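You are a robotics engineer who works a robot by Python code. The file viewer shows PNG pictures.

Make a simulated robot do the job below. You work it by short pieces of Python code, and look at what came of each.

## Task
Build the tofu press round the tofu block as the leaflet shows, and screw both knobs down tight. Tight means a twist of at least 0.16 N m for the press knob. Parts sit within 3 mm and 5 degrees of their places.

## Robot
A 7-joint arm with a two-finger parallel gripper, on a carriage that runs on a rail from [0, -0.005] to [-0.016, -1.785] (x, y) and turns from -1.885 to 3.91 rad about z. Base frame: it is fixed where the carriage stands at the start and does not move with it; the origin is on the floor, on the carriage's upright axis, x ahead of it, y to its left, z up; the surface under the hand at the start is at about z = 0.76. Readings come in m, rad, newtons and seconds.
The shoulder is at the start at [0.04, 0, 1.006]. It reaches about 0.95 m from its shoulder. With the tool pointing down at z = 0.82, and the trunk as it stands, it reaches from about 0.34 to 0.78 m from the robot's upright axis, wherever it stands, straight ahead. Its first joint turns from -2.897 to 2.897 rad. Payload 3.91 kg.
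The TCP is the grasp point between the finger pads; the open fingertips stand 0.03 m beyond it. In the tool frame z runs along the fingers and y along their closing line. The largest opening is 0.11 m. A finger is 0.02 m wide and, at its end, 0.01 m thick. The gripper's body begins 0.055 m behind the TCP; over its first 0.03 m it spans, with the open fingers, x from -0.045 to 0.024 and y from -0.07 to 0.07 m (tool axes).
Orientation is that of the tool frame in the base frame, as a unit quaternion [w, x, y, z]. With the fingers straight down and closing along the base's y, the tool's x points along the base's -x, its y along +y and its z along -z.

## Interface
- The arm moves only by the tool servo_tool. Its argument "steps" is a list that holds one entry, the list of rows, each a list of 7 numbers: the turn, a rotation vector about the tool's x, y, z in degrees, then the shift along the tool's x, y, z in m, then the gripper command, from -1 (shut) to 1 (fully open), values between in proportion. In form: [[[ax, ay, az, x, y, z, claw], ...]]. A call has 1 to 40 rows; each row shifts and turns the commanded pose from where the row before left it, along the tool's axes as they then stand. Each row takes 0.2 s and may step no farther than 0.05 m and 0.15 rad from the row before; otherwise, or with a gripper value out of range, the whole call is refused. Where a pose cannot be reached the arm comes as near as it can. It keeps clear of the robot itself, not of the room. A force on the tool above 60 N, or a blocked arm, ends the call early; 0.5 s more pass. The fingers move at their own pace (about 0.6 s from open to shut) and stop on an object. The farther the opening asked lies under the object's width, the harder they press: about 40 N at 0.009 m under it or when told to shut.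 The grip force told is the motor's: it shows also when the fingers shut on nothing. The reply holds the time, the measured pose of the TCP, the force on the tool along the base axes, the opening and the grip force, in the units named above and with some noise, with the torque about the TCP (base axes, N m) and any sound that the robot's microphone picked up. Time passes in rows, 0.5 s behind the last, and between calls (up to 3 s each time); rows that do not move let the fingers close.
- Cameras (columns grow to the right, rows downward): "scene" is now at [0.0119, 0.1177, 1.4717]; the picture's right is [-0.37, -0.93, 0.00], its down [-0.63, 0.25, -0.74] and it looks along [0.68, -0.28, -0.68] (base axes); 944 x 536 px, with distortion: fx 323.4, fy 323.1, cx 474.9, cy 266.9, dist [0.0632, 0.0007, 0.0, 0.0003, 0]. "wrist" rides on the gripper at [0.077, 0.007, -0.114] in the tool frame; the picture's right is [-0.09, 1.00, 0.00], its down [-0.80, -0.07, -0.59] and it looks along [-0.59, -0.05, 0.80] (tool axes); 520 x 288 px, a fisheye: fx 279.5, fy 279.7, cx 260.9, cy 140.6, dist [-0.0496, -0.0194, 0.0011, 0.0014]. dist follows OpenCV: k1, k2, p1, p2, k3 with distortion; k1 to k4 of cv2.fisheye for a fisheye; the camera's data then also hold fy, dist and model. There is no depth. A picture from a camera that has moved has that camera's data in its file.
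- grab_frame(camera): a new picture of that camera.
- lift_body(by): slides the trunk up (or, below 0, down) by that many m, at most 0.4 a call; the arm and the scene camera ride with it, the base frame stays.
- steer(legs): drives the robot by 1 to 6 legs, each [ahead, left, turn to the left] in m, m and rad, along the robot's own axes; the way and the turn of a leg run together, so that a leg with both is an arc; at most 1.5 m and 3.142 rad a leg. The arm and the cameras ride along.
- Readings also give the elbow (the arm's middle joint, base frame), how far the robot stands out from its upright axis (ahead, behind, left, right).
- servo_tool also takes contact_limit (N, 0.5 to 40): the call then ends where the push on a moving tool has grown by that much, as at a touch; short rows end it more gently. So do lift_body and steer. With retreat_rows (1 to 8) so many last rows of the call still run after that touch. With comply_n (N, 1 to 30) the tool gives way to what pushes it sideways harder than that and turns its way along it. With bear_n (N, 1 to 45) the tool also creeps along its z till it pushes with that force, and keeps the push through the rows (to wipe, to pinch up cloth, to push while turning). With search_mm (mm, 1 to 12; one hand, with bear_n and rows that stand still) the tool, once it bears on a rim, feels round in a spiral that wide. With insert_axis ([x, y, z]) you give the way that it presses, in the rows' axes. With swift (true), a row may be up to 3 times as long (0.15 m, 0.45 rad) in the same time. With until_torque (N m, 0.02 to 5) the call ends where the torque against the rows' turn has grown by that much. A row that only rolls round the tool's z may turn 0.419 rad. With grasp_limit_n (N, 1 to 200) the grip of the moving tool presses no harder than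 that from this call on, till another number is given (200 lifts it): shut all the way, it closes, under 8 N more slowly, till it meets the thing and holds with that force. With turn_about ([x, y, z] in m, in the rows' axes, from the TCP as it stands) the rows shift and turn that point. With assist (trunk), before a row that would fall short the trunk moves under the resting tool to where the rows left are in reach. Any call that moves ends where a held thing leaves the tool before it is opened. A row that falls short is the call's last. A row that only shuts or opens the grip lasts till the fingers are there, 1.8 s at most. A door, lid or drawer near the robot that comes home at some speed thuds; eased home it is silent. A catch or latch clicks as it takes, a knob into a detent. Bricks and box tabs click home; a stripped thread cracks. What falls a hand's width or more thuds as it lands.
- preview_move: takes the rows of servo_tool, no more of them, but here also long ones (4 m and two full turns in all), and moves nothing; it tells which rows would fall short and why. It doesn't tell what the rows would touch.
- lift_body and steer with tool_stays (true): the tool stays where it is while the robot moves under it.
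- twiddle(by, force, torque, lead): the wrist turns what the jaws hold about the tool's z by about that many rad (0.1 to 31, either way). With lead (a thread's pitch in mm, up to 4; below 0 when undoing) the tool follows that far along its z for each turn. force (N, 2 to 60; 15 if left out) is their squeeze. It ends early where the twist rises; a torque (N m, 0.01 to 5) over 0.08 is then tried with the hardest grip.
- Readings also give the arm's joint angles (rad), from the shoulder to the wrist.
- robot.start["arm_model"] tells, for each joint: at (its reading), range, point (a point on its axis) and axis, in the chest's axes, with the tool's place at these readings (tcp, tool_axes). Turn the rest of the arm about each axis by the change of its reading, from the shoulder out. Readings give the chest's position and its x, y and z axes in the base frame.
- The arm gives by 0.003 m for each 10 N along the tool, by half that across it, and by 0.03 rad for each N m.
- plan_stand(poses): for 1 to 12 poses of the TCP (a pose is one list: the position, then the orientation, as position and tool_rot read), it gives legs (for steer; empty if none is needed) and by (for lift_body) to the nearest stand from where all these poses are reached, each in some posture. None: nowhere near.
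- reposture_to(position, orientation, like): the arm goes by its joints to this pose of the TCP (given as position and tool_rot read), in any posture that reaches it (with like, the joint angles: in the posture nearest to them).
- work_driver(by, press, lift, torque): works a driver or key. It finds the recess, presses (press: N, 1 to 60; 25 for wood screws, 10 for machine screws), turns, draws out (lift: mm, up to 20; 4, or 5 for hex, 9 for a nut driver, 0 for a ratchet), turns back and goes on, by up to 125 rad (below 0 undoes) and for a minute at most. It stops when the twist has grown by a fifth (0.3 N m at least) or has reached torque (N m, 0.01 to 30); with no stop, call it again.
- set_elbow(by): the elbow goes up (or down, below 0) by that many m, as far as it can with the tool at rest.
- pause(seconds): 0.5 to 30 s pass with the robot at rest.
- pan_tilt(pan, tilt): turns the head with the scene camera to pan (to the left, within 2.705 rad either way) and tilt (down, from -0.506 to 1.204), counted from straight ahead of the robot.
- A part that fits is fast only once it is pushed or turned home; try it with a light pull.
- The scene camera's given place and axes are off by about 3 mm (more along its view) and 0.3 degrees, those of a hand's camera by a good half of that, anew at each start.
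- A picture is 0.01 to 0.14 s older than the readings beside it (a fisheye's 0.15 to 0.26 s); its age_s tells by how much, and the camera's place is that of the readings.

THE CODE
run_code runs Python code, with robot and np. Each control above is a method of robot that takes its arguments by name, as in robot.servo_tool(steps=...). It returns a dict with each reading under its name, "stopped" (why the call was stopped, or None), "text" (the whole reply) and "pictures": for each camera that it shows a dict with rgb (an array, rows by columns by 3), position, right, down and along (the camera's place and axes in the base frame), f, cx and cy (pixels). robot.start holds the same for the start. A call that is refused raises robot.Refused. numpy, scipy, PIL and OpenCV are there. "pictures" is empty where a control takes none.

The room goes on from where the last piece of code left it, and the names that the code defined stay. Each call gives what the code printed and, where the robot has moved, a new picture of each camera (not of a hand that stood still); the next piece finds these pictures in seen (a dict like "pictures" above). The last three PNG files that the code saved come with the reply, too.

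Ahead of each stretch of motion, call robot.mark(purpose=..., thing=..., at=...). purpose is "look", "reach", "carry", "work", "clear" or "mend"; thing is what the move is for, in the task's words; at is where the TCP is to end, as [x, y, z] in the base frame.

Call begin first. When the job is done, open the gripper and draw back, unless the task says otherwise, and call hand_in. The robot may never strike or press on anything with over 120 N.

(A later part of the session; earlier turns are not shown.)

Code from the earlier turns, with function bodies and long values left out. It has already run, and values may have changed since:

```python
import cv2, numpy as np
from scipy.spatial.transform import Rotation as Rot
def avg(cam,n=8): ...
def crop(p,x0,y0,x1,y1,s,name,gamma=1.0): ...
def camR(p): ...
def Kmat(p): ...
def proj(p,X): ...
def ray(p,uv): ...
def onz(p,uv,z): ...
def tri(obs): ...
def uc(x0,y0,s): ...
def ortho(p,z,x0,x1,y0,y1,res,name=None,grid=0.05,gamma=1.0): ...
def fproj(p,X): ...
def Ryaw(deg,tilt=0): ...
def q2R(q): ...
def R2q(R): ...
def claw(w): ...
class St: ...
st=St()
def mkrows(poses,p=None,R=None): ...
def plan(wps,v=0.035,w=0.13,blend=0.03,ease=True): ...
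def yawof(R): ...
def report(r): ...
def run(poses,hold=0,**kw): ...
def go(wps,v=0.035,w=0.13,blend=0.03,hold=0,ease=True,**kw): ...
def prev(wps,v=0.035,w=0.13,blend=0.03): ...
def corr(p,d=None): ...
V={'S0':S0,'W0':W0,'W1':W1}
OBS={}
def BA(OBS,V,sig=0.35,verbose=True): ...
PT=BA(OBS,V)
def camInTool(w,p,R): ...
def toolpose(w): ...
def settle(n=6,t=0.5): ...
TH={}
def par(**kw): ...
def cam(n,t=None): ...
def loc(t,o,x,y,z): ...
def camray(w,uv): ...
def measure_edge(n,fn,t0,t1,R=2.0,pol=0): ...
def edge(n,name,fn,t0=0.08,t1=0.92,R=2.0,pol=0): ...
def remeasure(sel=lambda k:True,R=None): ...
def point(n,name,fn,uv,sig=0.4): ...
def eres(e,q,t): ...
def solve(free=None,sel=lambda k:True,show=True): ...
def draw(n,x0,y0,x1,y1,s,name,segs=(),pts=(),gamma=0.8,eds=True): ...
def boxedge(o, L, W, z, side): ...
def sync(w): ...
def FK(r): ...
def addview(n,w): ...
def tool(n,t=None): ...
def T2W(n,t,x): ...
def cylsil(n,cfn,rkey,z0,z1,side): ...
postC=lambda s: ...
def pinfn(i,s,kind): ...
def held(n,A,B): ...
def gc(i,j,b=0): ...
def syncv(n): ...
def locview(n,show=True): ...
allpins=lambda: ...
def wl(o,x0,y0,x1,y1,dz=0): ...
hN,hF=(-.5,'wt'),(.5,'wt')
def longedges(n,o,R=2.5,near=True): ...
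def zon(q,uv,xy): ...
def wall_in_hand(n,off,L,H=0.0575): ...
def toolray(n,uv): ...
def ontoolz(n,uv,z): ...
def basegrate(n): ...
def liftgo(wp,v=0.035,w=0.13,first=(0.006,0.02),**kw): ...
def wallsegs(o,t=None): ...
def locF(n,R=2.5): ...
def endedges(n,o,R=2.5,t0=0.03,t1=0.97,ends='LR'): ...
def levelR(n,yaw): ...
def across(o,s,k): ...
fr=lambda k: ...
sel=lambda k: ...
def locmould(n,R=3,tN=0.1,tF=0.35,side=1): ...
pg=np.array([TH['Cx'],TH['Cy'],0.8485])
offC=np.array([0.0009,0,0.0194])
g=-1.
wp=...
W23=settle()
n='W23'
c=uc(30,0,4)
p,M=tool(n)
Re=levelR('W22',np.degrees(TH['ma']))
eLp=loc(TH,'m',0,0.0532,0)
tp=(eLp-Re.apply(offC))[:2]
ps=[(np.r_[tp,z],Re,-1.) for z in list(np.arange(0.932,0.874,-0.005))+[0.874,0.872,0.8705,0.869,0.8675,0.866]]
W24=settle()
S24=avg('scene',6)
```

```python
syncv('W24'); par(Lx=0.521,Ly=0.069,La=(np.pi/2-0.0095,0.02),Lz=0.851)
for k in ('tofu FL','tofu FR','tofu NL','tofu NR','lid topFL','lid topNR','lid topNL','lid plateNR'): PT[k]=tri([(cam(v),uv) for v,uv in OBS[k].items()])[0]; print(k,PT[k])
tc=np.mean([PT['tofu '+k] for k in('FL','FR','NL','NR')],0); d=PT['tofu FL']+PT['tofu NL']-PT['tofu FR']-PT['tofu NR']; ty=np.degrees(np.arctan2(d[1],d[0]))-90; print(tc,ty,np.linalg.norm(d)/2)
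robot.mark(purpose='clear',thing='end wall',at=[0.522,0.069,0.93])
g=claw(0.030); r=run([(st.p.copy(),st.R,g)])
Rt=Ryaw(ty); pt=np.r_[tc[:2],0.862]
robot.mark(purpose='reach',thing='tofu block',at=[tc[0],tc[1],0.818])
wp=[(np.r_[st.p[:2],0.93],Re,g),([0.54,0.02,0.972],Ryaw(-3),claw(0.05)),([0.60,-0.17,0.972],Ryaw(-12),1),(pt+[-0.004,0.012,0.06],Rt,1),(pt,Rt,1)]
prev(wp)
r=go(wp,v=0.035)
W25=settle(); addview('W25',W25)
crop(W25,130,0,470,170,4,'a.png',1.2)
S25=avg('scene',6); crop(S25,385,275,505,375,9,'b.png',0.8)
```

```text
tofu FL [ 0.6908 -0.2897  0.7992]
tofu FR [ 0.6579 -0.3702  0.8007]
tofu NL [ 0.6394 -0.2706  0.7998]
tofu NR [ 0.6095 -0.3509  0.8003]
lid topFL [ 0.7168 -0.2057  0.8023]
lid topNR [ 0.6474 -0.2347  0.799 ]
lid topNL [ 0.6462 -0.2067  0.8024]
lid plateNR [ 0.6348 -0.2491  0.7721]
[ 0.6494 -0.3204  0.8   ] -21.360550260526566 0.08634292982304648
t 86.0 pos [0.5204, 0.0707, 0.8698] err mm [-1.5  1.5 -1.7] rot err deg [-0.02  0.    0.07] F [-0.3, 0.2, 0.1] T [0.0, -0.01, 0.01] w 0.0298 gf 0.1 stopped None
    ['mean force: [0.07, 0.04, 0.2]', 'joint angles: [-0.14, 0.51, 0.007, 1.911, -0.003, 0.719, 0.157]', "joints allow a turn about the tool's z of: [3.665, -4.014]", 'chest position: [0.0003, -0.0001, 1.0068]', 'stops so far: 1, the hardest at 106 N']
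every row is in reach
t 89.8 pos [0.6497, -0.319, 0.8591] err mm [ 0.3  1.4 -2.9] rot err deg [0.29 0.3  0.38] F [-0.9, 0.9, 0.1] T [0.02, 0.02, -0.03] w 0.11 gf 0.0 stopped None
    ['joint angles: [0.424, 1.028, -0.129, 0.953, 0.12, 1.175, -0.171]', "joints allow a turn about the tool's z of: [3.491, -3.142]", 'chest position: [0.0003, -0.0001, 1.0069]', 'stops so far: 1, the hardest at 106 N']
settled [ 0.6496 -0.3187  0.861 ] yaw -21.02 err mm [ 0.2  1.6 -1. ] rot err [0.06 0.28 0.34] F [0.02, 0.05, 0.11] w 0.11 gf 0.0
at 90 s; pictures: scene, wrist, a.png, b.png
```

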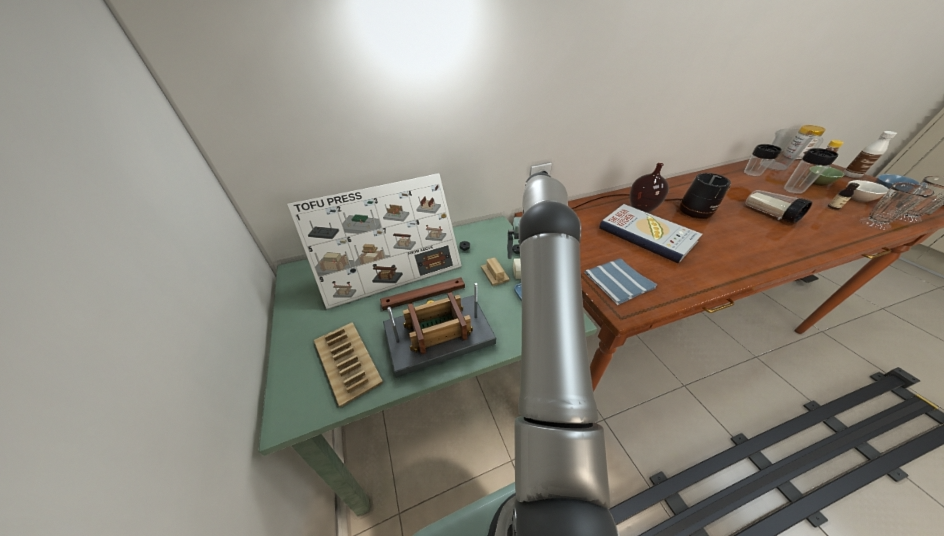

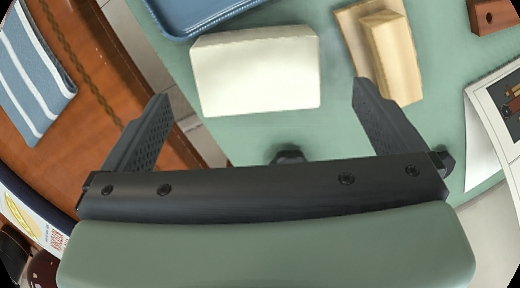

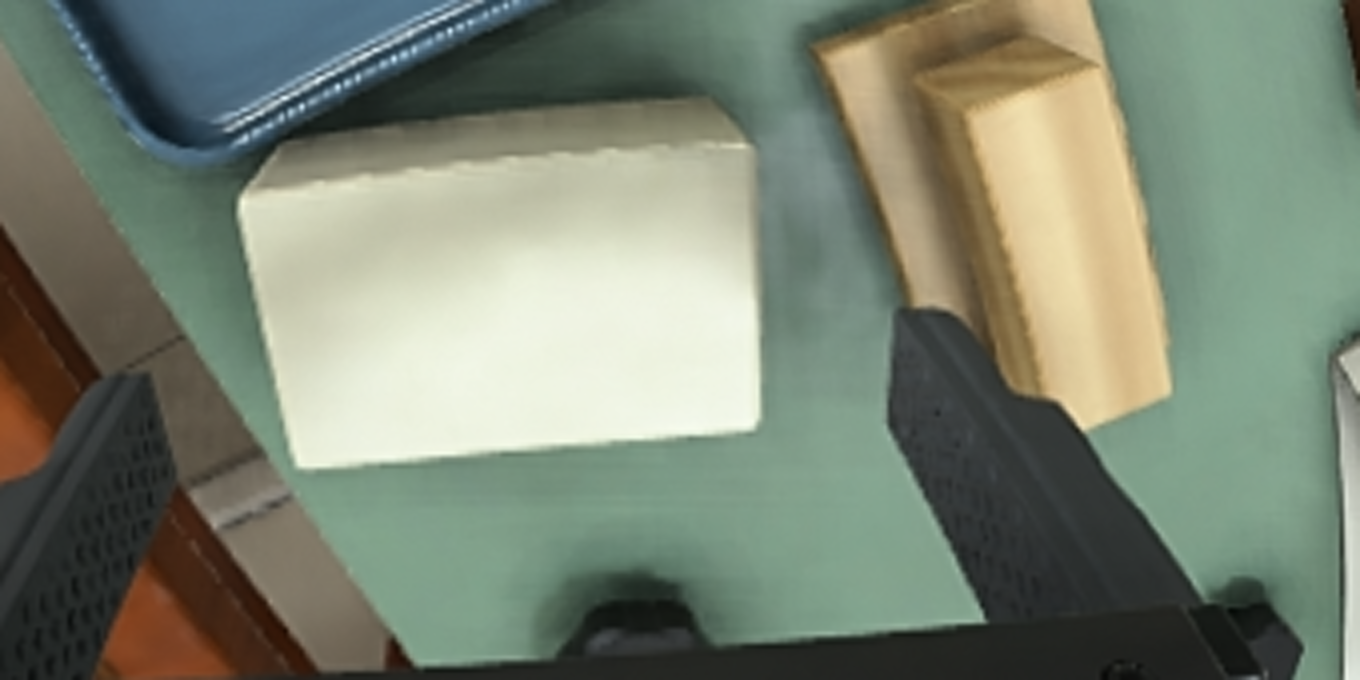

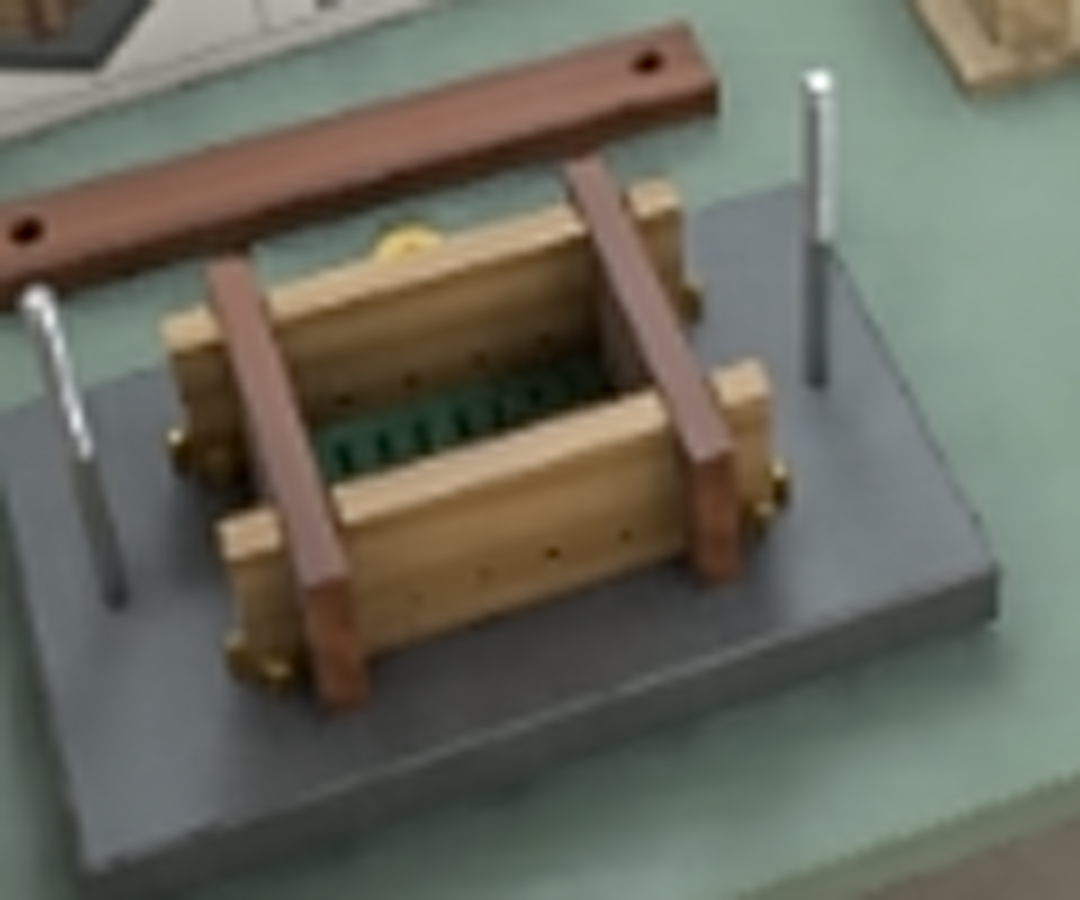

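```python
par(Tx=tc[0],Ty=tc[1],Ta=(np.radians(ty),0.1),TL=0.056,TW=0.087,Tz=0.800)
for n,sides in (('S0','FNLR'),('W0','FNLR'),('W25','FNLR')):
    for s_ in sides: edge(n,'T'+s_,boxedge('T','TL','TW','Tz',s_),R=3 if n=='W25' else 1.5)
for n in ('S0','W0','W25'): edge(n,'TbN',boxedge('T','TL','TW','tz','N'),0.35,0.9,R=3 if n=='W25' else 1.5)
# follower: handle U (top), plate P
par(Ux=0.680,Uy=-0.2205,Ua=(0.0,0.1),UL=0.069,UW=0.028,Uz=0.802,PL=0.089,PW=0.057,Pz=0.771)
c=uc(130,0,4)
hc=lambda i,j:(lambda t:loc(t,'U',i*t['UL']/2,j*t['UW']/2,t['Uz']))
pc=lambda i,j:(lambda t:loc(t,'U',i*t['PL']/2,j*t['PW']/2,t['Pz']))
for k,(fn,uv) in enumerate([(hc(-1,-1),c(966,110)),(hc(-1,1),c(1100,66)),(hc(1,1),c(1172,394)),(pc(-1,-1),c(815,47))]): point('W25','U%d'%k,fn,uv,0.6)
for k,fn in (('lid topFL',hc(1,1)),('lid topNR',hc(-1,-1)),('lid topNL',hc(-1,1)),('lid plateNR',pc(-1,-1))):
    for v,uv in OBS[k].items(): point(v,'U'+k,fn,uv,0.8)
fr=lambda k:k[0] in 'TUP' or k.startswith('W25_'); sel=lambda k:k[1][0] in 'TUP'
solve(fr,sel,False); remeasure(lambda k:k[1][0]=='T',1.5)
for n,sides in (('W1','FNLR'),('W25','NLR'),('W4','NL'),('W2','N'),('W5','NL')):
    if n not in V: addview(n,globals()[n])
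    for s_ in sides: edge(n,'Uh'+s_,boxedge('U','UL','UW','Uz',s_),0.1,0.8,R=2)
for n,sides in (('W1','NL'),('W4','NL'),('W5','NL'),('W2','N'),('W3','NLR')):
    for s_ in sides: edge(n,'Pp'+s_,boxedge('U','PL','PW','Pz',s_),0.05,0.5 if s_!='N' else 0.9,R=2)
fr=lambda k:k[0] in 'TUP' or k.split('_')[0] in('W25','W3','W4','W5') and '_' in k
solve(fr,sel,False); remeasure(lambda k:k[1][0] in 'TUP',1.5); solve(fr,sel)
print(tool('W25')[0]); draw('W25',130,0,470,170,4,'a.png'); draw('W1',60,0,170,70,10,'b.png'); draw('W4',20,0,200,80,7,'c.png')
```

```text
Tx 649.5±0.3; Ty -320.8±0.2; Ta -352.6±3.8; TL 55.1±0.3; TW 86.4±0.3; Tz 799.3±0.5; Ux 681.6±0.4; Uy -220.5±0.1; Ua 9.6±3.0; UL 70.6±0.3; UW 28.8±0.2; Uz 801.3±0.5; PL 97.9±0.8; PW 57.3±0.3; Pz 774.7±0.5
edges>0.35px: [(('W25', 'UhL'), -0.55), (('W2', 'UhN'), -0.46), (('W1', 'PpN'), 0.93), (('W5', 'PpN'), -0.35)]
pts>0.7px: [(('W25', 'U0'), [-0.8, 0.8]), (('W25', 'U3'), [1.3, -1.5]), (('W0', 'Ulid topFL'), [-0.5, -0.8]), (('W1', 'Ulid topNR'), [-1.2, -0.3]), (('W1', 'Ulid topNL'), [0.1, -0.8]), (('S0', 'Ulid plateNR'), [1.0, 0.3]), (('W0', 'Ulid plateNR'), [0.6, 0.9])]
[ 0.6502 -0.3184  0.8611]
at 90 s; pictures: a.png, b.png, c.png
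```

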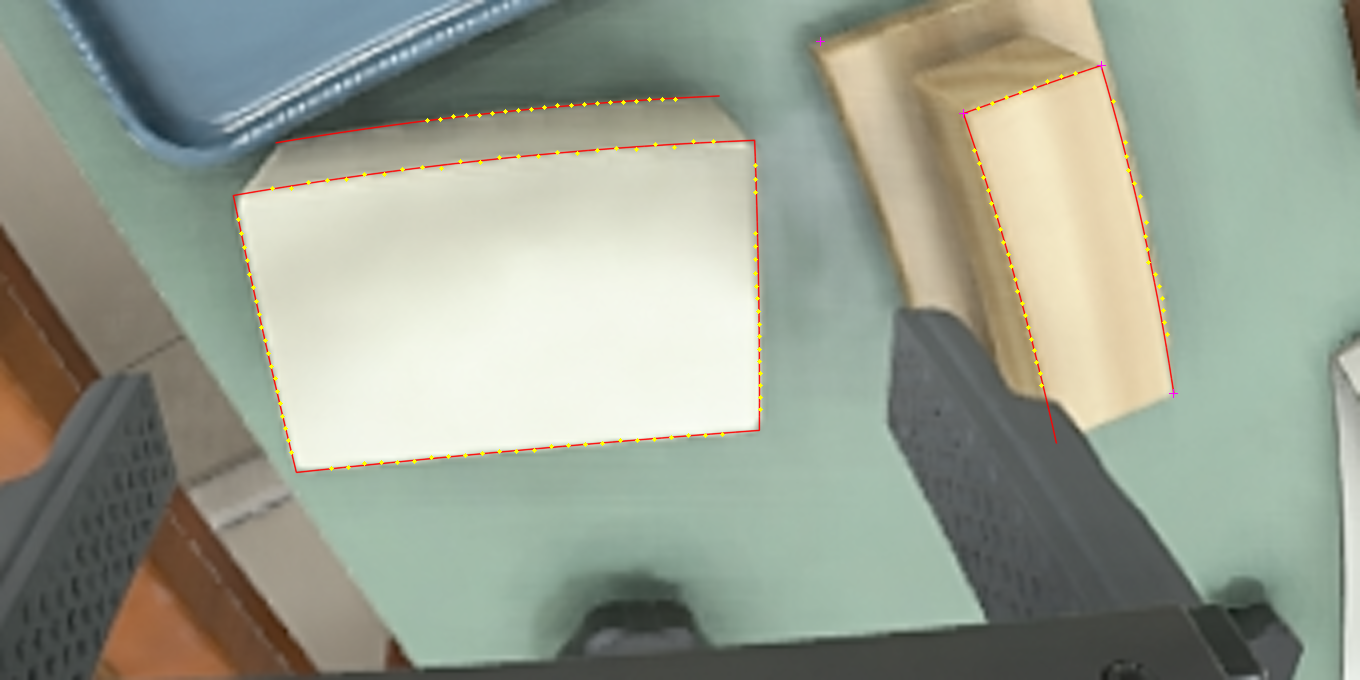

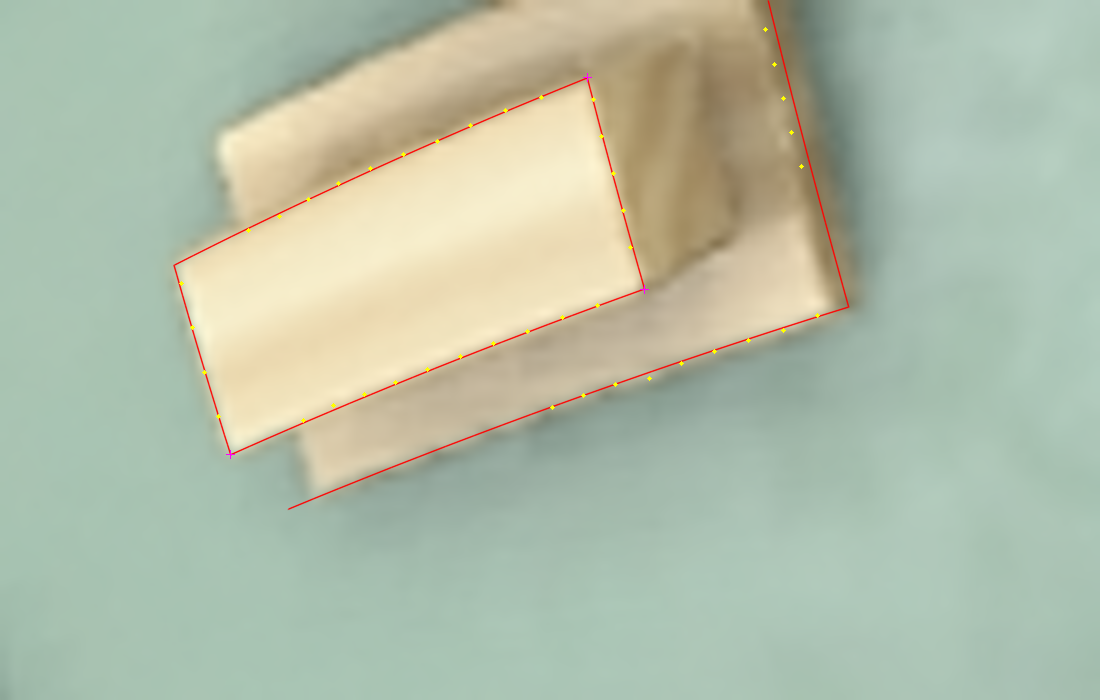

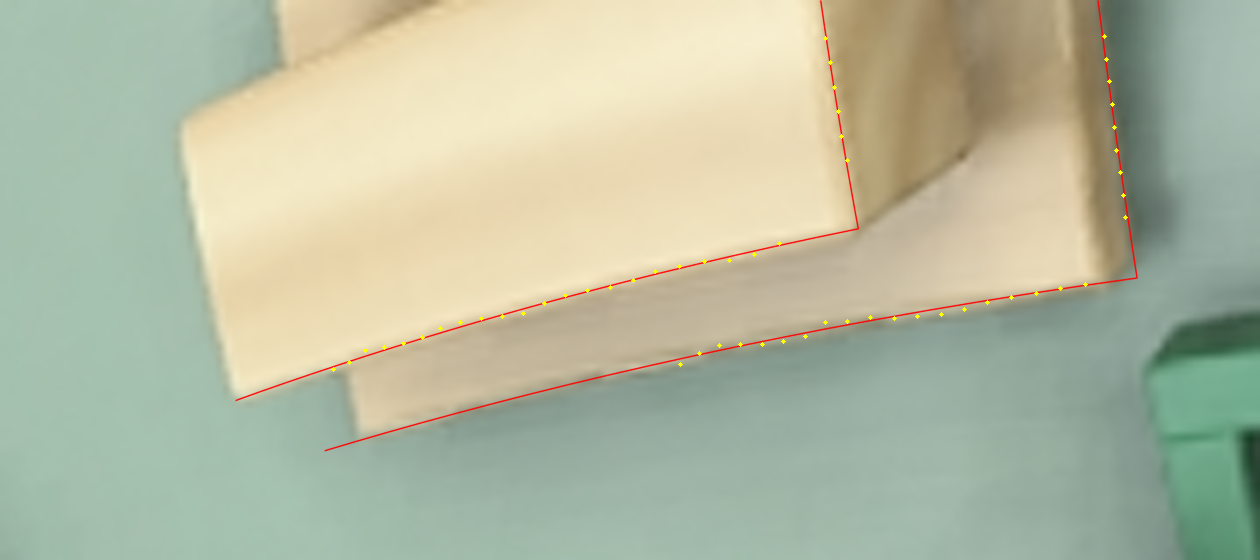

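```python
syncv('W25')
Rt=Ryaw(np.degrees(TH['Ta'])); pg=np.array([TH['Tx'],TH['Ty'],0.8195])
r=go([(pg+[0,0,0.022],Rt,1),(pg,Rt,claw(0.098))],v=0.012,contact_limit=3)
if not r['stopped']:
    r=run([(pg,Rt,-1.0)],grasp_limit_n=6)
    W26=settle(); addview('W26',W26)
    tb=lambda:[boxedge('T','TL','TW','Tz',s_)(TH) for s_ in 'FNLR']
    draw('W26',130,0,470,170,4,'a.png',segs=tb(),gamma=1.2)
```

```text
t 92.7 pos [0.6506, -0.3215, 0.8186] err mm [ 1.1 -0.7 -0.9] rot err deg [ 0.    0.   -0.08] F [0.4, -0.6, 0.2] T [0.01, 0.0, 0.03] w 0.0978 gf 0.0 stopped None
    ['joint angles: [0.431, 1.077, -0.122, 0.974, 0.12, 1.098, -0.192]', "joints allow a turn about the tool's z of: [3.491, -3.142]", 'chest position: [0.0002, -0.0001, 1.0069]', 'stops so far: 1, the hardest at 106 N']
t 94.3 pos [0.6507, -0.3214, 0.8186] err mm [ 1.2 -0.6 -0.9] rot err deg [ 0.    0.   -0.08] F [-0.1, -0.2, -0.8] T [-0.03, -0.03, 0.02] w 0.0879 gf 7.7 stopped None
    ['mean force: [0.1, 0.1, -0.01]', 'joint angles: [0.431, 1.077, -0.122, 0.974, 0.12, 1.098, -0.19]', "joints allow a turn about the tool's z of: [3.491, -3.142]", 'chest position: [0.0003, -0.0001, 1.0069]', 'stops so far: 1, the hardest at 106 N']
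settled [ 0.6491 -0.3223  0.8177] yaw -20.11 err mm [-0.4 -1.5 -1.8] rot err [0.03 0.   0.09] F [0.39, 0.31, -0.29] w 0.0879 gf 7.9
at 95 s; pictures: scene, wrist, a.png
```

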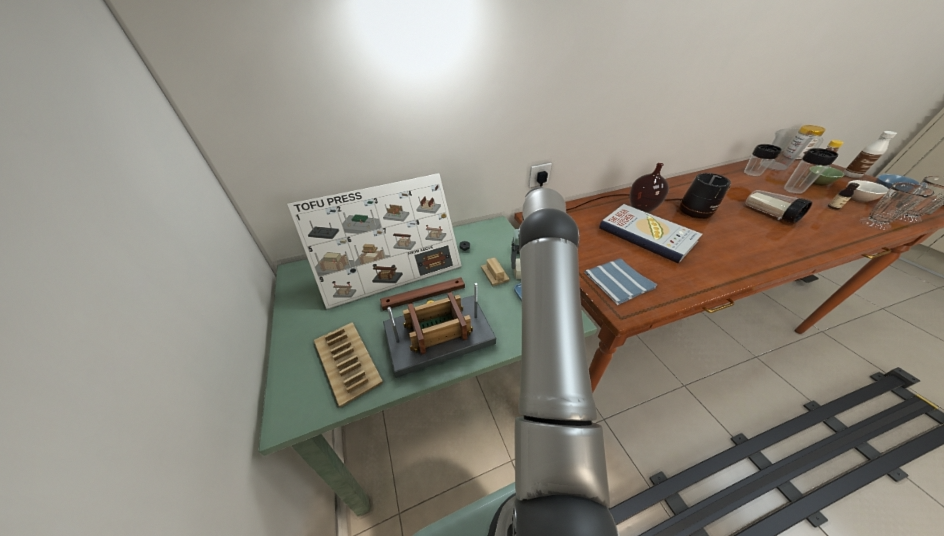

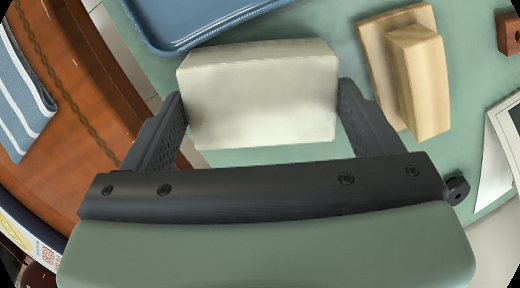

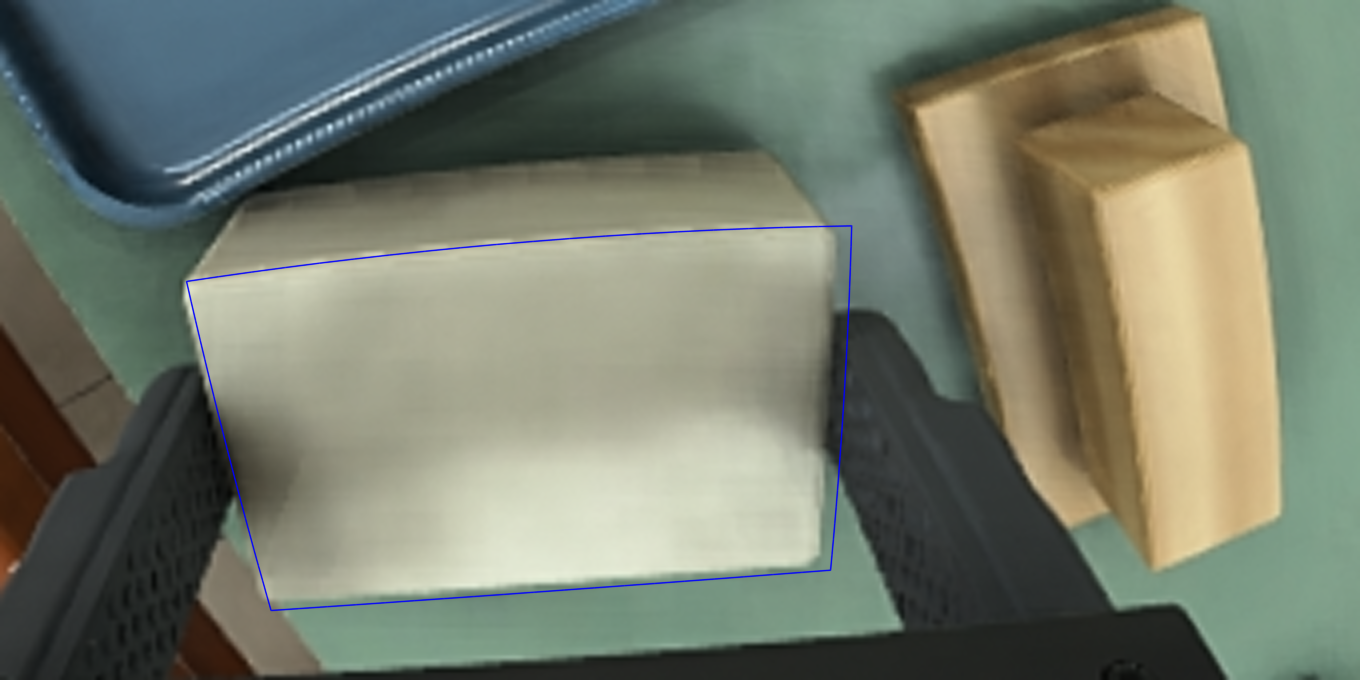

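```python
robot.mark(purpose='carry',thing='tofu block',at=[0.521,0.015,0.883])
r=run([(pg+[0,0,d],Rt,-1.) for d in (0.002,0.006,0.012,0.02,0.028)])
W27=settle(); addview('W27',W27)
par(jx=(0.,0.003),jy=(0.,0.001),ja=(0.,0.02),jz=(0.020,0.002))
def tcn(i,j,b=0): return lambda t:loc(t,'j',i*t['TL']/2,j*t['TW']/2,t['jz']+b*0.036)
def tofu_in_hand(n):
    for nm,A,B in (('top+',tcn(1,-1),tcn(1,1)),('top-',tcn(-1,-1),tcn(-1,1)),('y+',tcn(-1,1),tcn(1,1)),('y-',tcn(-1,-1),tcn(1,-1))): edge(n,'j'+nm,held(n,A,B),R=3)
    solve(lambda k:k[0]=='j',lambda k:k[0]==n and k[1][0]=='j',False); remeasure(lambda k:k[0]==n and k[1][0]=='j',1.5); solve(lambda k:k[0]=='j',lambda k:k[0]==n and k[1][0]=='j')
tofu_in_hand('W27'); draw('W27',130,0,470,170,4,'a.png',gamma=1.2)
```

```text
t 96.3 pos [0.6501, -0.3213, 0.8467] err mm [ 0.6 -0.5 -0.8] rot err deg [ 0.02  0.11 -0.08] F [-0.5, -0.6, -1.8] T [-0.03, 0.0, -0.03] w 0.0879 gf 8.0 stopped None
    ['joint angles: [0.429, 1.038, -0.124, 0.967, 0.117, 1.143, -0.188]', "joints allow a turn about the tool's z of: [3.491, -3.142]", 'chest position: [0.0004, -0.0002, 1.0068]', 'stops so far: 1, the hardest at 106 N']
settled [ 0.6496 -0.3222  0.8481] yaw -20.19 err mm [ 0.1 -1.4  0.6] rot err [0.11 0.03 0.01] F [0.06, 0.17, -2.1] w 0.0879 gf 8.4
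jx -0.1±0.2; jy -0.2±0.1; ja 1.2±4.3; jz 20.5±0.3
edges>0.35px: []
pts>0.7px: []
at 97 s; pictures: scene, wrist, a.png
```

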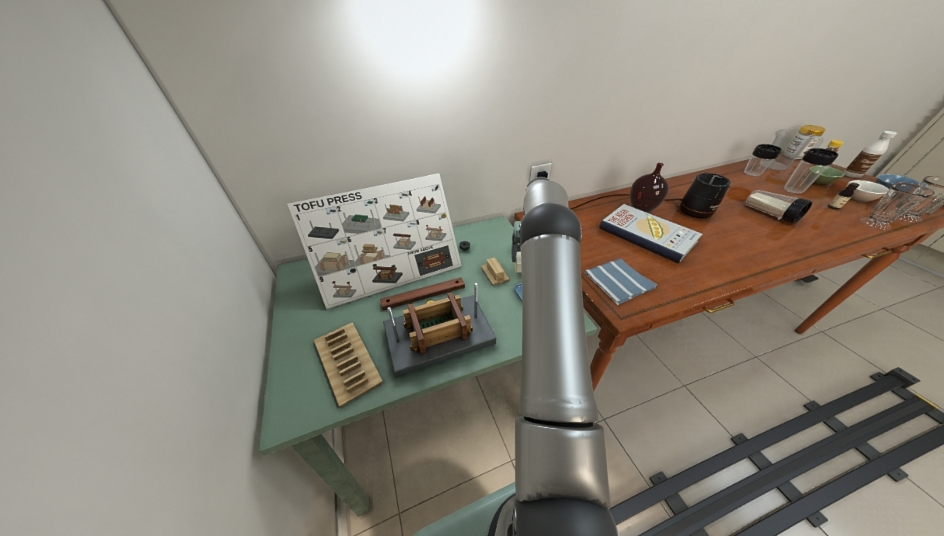

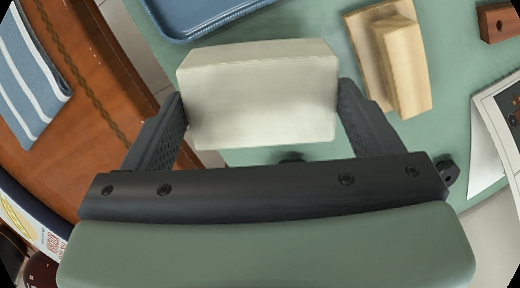

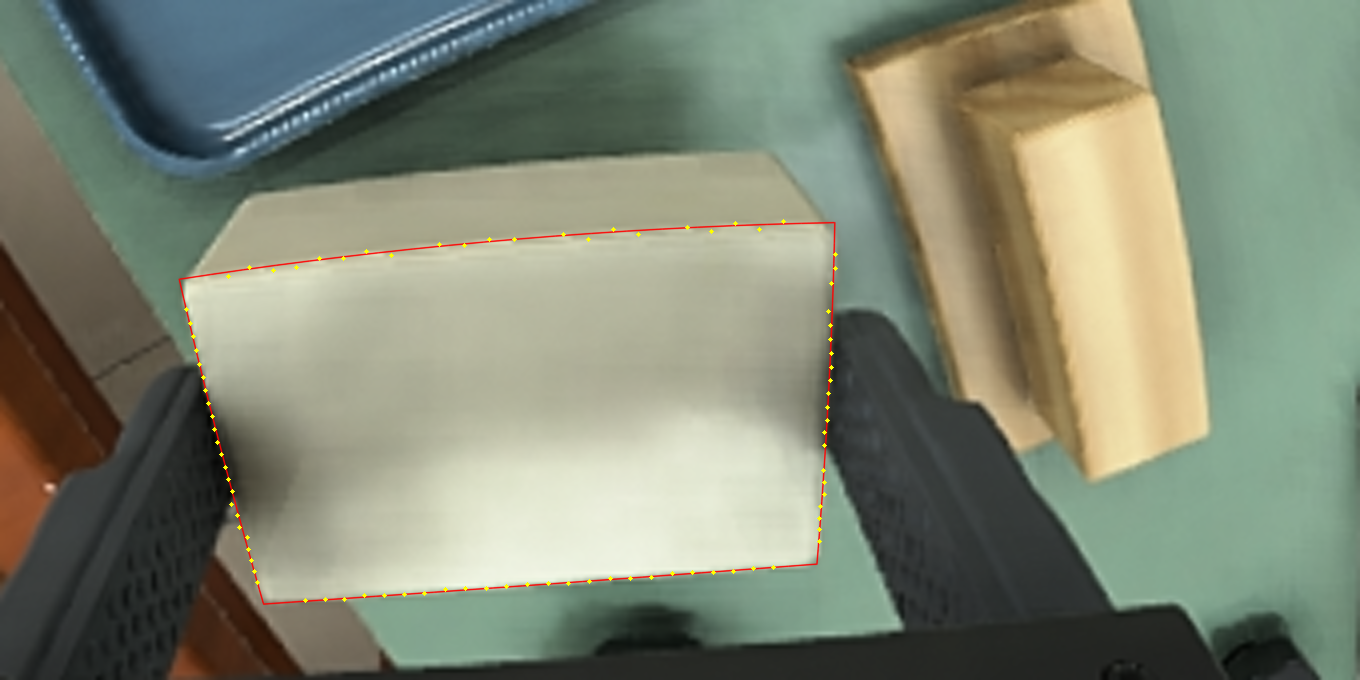

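```python
Rm=Ryaw(np.degrees(TH['ma'])); mc=np.array([TH['mx'],(TH['Ry']+TH['Ly'])/2-0.0002]); print(mc)
g=-1.
wp=[([0.645,-0.305,0.93],Ryaw(-19),g),([0.60,-0.19,0.995],Ryaw(-12),g),([0.53,-0.01,0.995],Ryaw(-2),g),(np.r_[mc,0.96],Rm,g),(np.r_[mc,0.918],Rm,g)]
r=go(wp,v=0.026,blend=0.05)
W28=settle(); addview('W28',W28); n='W28'
tofu_in_hand(n)
draw(n,70,0,460,170,4,'a.png',segs=sum([wallsegs(o) for o in 'FNRL'],[]),gamma=1.0)
```

```text
[0.5208 0.0153]
t 101.3 pos [0.5194, 0.0156, 0.915] err mm [-1.4  0.3 -3. ] rot err deg [-0.23 -0.23 -0.26] F [0.2, -0.6, -2.6] T [-0.03, 0.02, 0.02] w 0.0879 gf 8.3 stopped None
    ['joint angles: [-0.035, 0.419, 0.002, 1.902, -0.009, 0.817, 0.058]', "joints allow a turn about the tool's z of: [3.84, -4.014]", 'chest position: [0.0004, -0.0001, 1.0069]', 'stops so far: 1, the hardest at 106 N']
settled [0.5187 0.0155 0.9161] yaw -0.89 err mm [-2.   0.2 -1.9] rot err [-0.35 -0.27 -0.35] F [-0.13, -0.01, -1.85] w 0.0879 gf 8.2
jx -0.7±0.2; jy -0.2±0.1; ja 0.1±4.6; jz 21.0±0.3
edges>0.35px: [(('W28', 'jtop+'), 0.56)]
pts>0.7px: []
at 102 s; pictures: scene, wrist, a.png
```

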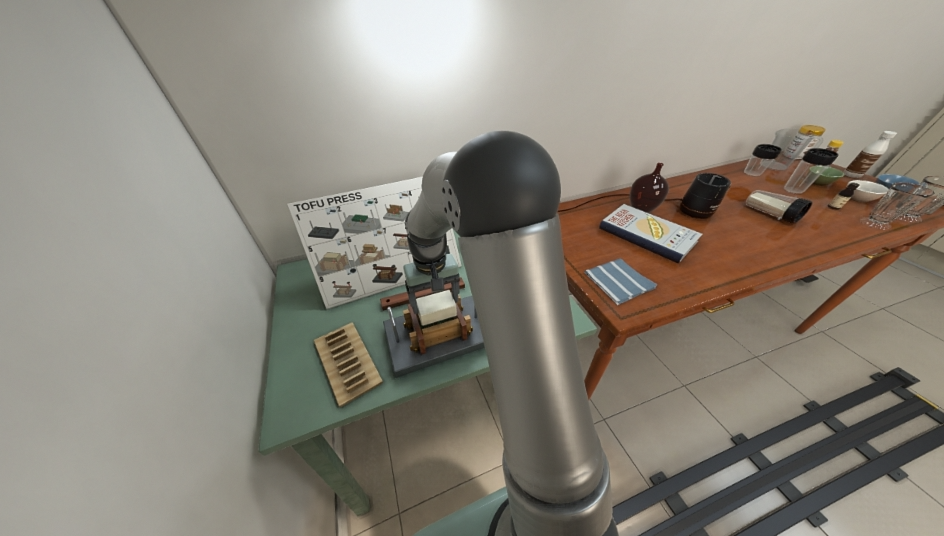

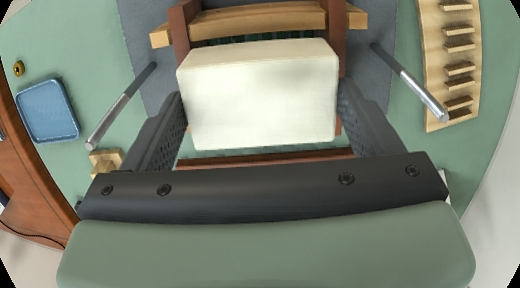

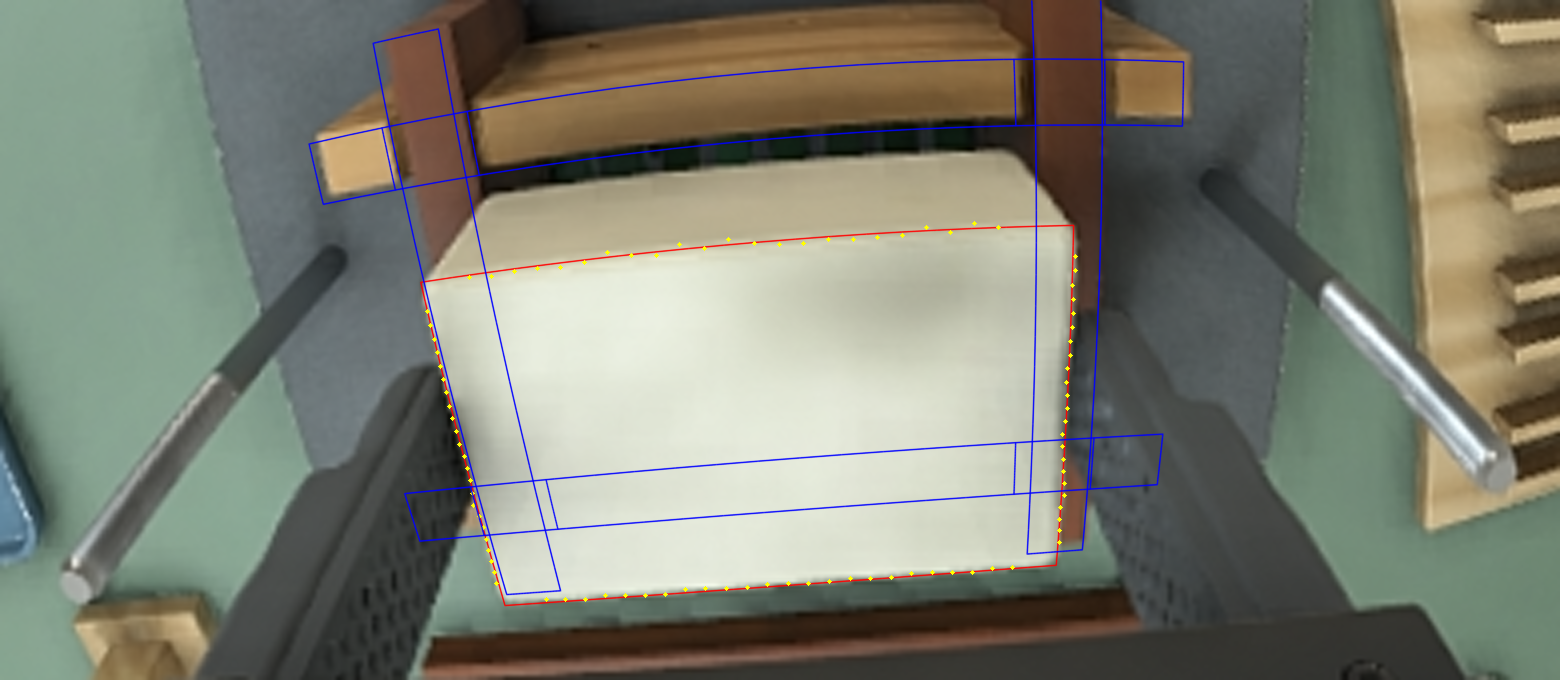

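```python
c=uc(70,0,4)
point(n,'ptR',postC(-1),c(76,585),0.5);point(n,'ptL',postC(1),c(1497,474),0.5)
nj=lambda k:k[0]==n and k[1][0]!='j'
solve(lambda k:k.startswith(n+'_'),nj,False)
locmould(n,R=2.5,tN=0.05,tF=None); edge(n,'NendR',across('N',-1,'lL'),0.25,0.75,2.5)
solve(lambda k:k.startswith(n+'_'),nj,False); remeasure(nj,1.5); solve(lambda k:k.startswith(n+'_'),nj)
edge(n,'Lin',wl('L',hN,(-.5,'eL'),hN,(.5,'eL')),0.78,0.9,2.5);edge(n,'Lout',wl('L',hF,(-.5,'eL'),hF,(.5,'eL')),0.55,0.75,2.5)
solve(lambda k:k=='Ly',lambda k:k[0]==n and k[1][0]=='L')
print(tool(n)); draw(n,70,0,460,170,4,'a.png')
mc=np.array([TH['mx'],(TH['Ry']+TH['Ly'])/2]); syncv(n)
tp=mc-Rm.apply([-0.0004,-0.0001,0])[:2]; print(tp)
ps=[(np.r_[tp,z],Rm,-1.) for z in (0.913,0.910,0.906,0.901,0.896,0.891,0.887,0.884,0.8825)]
r=run(ps,contact_limit=3)
W29=settle(); addview('W29',W29)
draw('W29',70,0,460,170,4,'b.png',segs=sum([wallsegs(o) for o in 'FNRL'],[]),gamma=1.0)
S29=avg('scene',6); crop(S29,385,275,505,375,9,'c.png',0.8)
```

```text
edges>0.35px: [(('W28', 'NsN'), -1.17), (('W28', 'Nend'), -0.46), (('W28', 'postb1-1'), 0.4)]
pts>0.7px: [(('W28', 'ptL'), [1.3, 0.5])]
Ly 68.3±0.1
edges>0.35px: []
pts>0.7px: []
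(array([0.5198, 0.0144, 0.9172]), array([[-0.9999,  0.0148,  0.0049],
       [ 0.0148,  0.9999, -0.0065],
       [-0.005 , -0.0064, -1.    ]]))
[0.5204 0.0152]
t 104.5 pos [0.5212, 0.0174, 0.882] err mm [ 0.8  2.2 -0.5] rot err deg [0.12 0.11 0.09] F [-0.1, 0.1, -0.3] T [-0.1, 0.04, -0.03] w 0.0879 gf 7.8 stopped stopped in row 9: the force on the tool changed by as much as was asked; the commanded pose now lies on the row's line, as far along as the tool got
    ['joint angles: [-0.028, 0.483, 0.007, 1.911, 0.0, 0.749, 0.044]', "joints allow a turn about the tool's z of: [3.84, -4.014]", 'chest position: [0.0003, -0.0001, 1.0069]', 'stops so far: 1, the hardest at 106 N', "stopped in row 9: the force on the tool changed by as much as was asked; the commanded pose now lies on the row's line, as far along as the tool got"]
settled [0.5231 0.016  0.8834] yaw -0.46 err mm [ 1.9 -1.4  1.4] rot err [ 0.02 -0.07 -0.01] F [-0.56, 0.03, -0.3] w 0.0879 gf 7.7
at 105 s; pictures: scene, wrist, a.png, b.png, c.png
```

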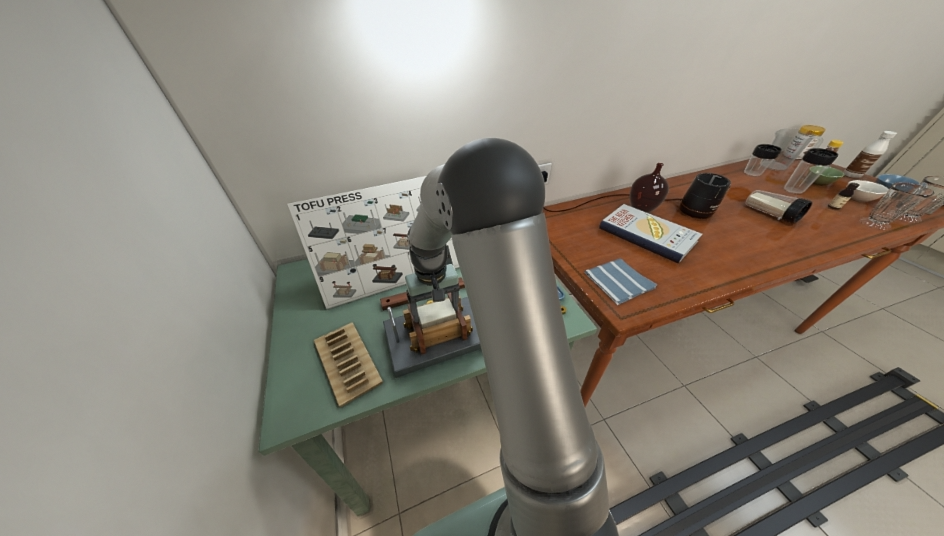

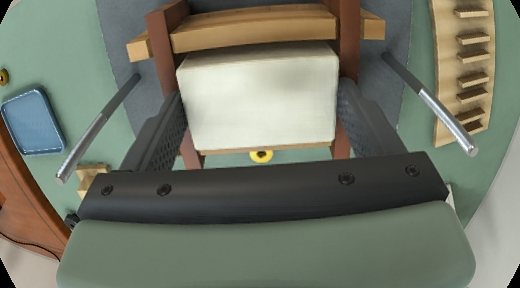

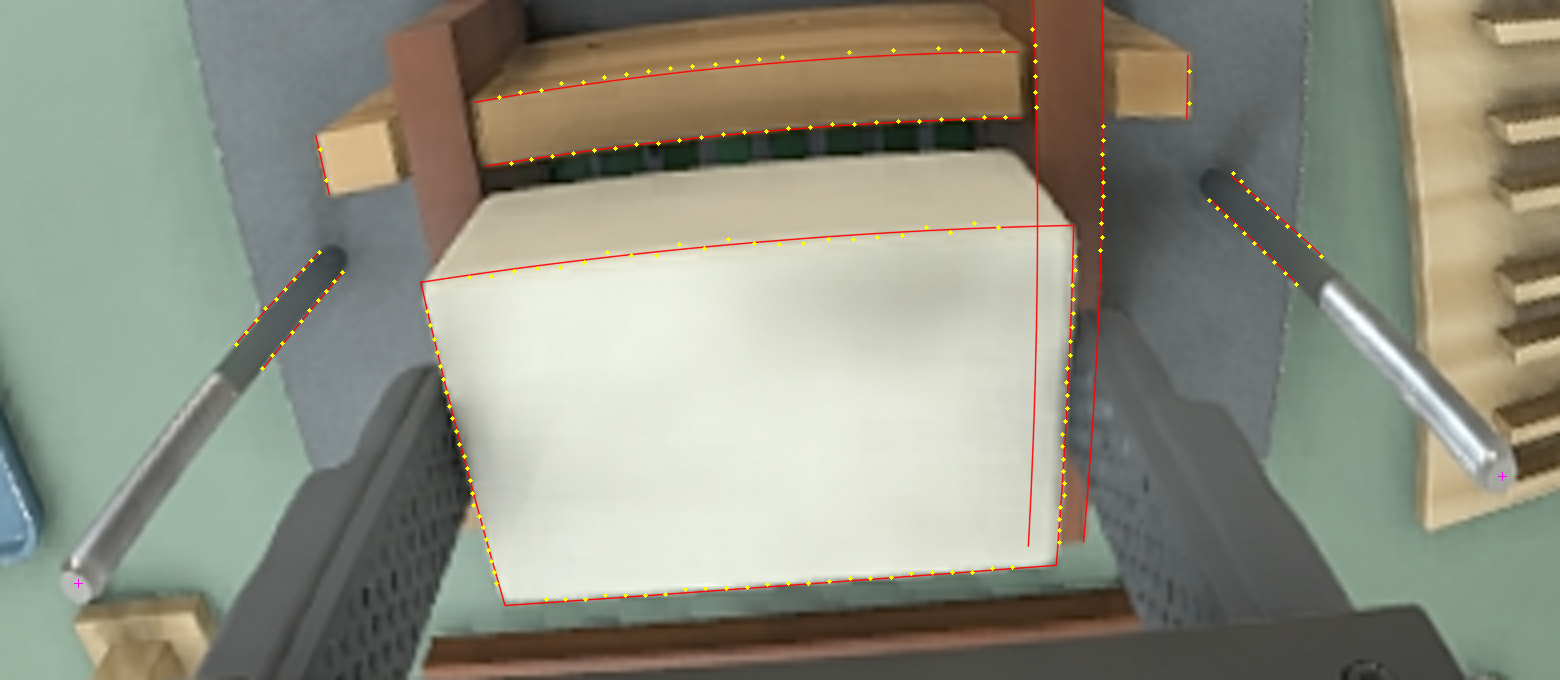

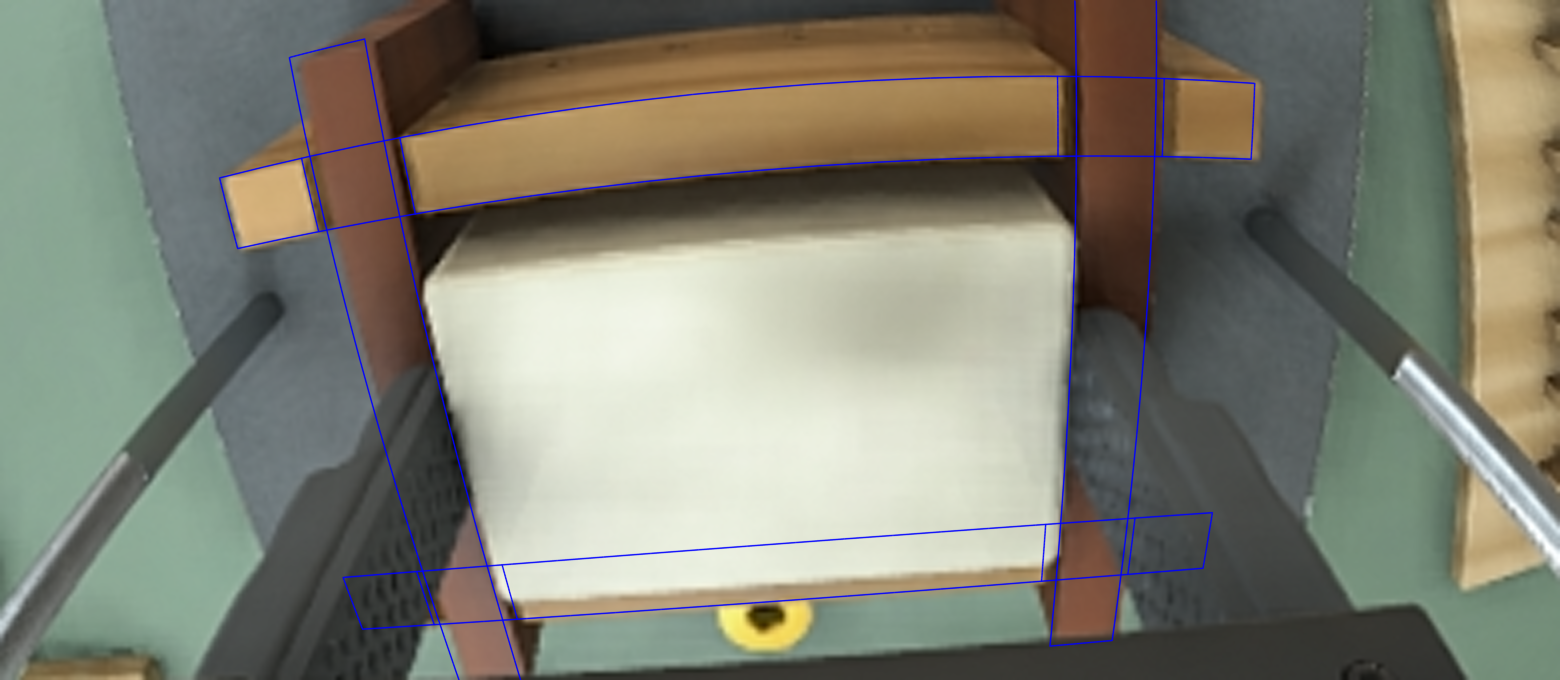

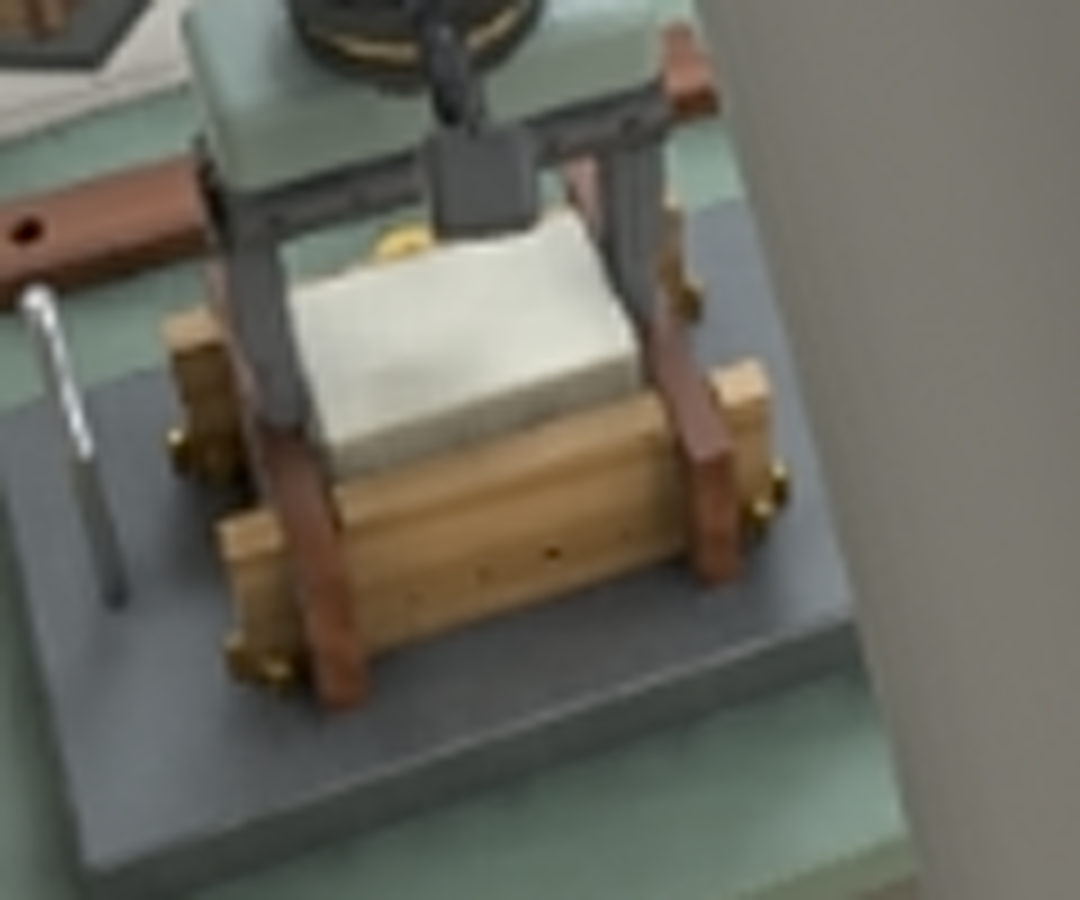

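```python
n='W29'
locmould(n,R=3,tN=0.05,tF=None); edge(n,'NendR',across('N',-1,'lL'),0.25,0.75,3)
locview(n,False); remeasure(lambda k:k[0]==n,1.5); locview(n)
ctr=T2W(n,TH,[-0.0004,-0.0001,0.04]); print('tofu centre',ctr,'mould',mc)
syncv(n)
d=mc-ctr[:2]
p1=st.p+np.r_[d*0.8 if np.linalg.norm(d)>0.001 else [0,0],0.0007]
ps=([(p1,st.R,-1.)]*2)+[(p1,st.R,claw(0.094))]*3
r=run(ps)
W30=settle(); addview('W30',W30)
crop(W30,70,0,460,170,4,'a.png',1.0)
S30=avg('scene',6); crop(S30,385,275,505,375,9,'b.png',0.8)
```

```text
W29 tool [0.5231 0.0153 0.8831] yaw -0.39 z axis [-0.0012  0.0021 -1.    ] corr mm [-0.0854 -0.7609 -0.3107]

edges>0.35px: [(('W29', 'NsN'), -0.74), (('W29', 'postb1-1'), 0.56), (('W29', 'postb11'), 0.43)]
pts>0.7px: []
W29 tool [0.523  0.0153 0.8831] yaw -0.38 z axis [-0.0012  0.0021 -1.    ] corr mm [-0.1058 -0.7461 -0.2892]
tofu centre [0.5234 0.0153 0.8431] mould [0.5208 0.0151]
t 106.3 pos [0.5196, 0.0178, 0.8831] err mm [-1.3  2.6 -0.7] rot err deg [ 0.11 -0.07 -0.08] F [-0.4, 0.1, 0.0] T [0.03, 0.05, 0.02] w 0.0938 gf 0.0 stopped None
    ['mean force: [-0.09, 0.08, -0.6]', 'joint angles: [-0.024, 0.478, 0.009, 1.918, 0.003, 0.745, 0.038]', "joints allow a turn about the tool's z of: [3.84, -4.014]", 'chest position: [0.0003, -0.0001, 1.0069]', 'stops so far: 1, the hardest at 106 N']
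settled [0.5194 0.016  0.8844] yaw -0.46 err mm [-1.5  0.8  0.6] rot err [ 0.2  -0.1  -0.08] F [0.07, 0.34, 0.03] w 0.0938 gf 0.1
at 107 s; pictures: scene, wrist, a.png, b.png
```

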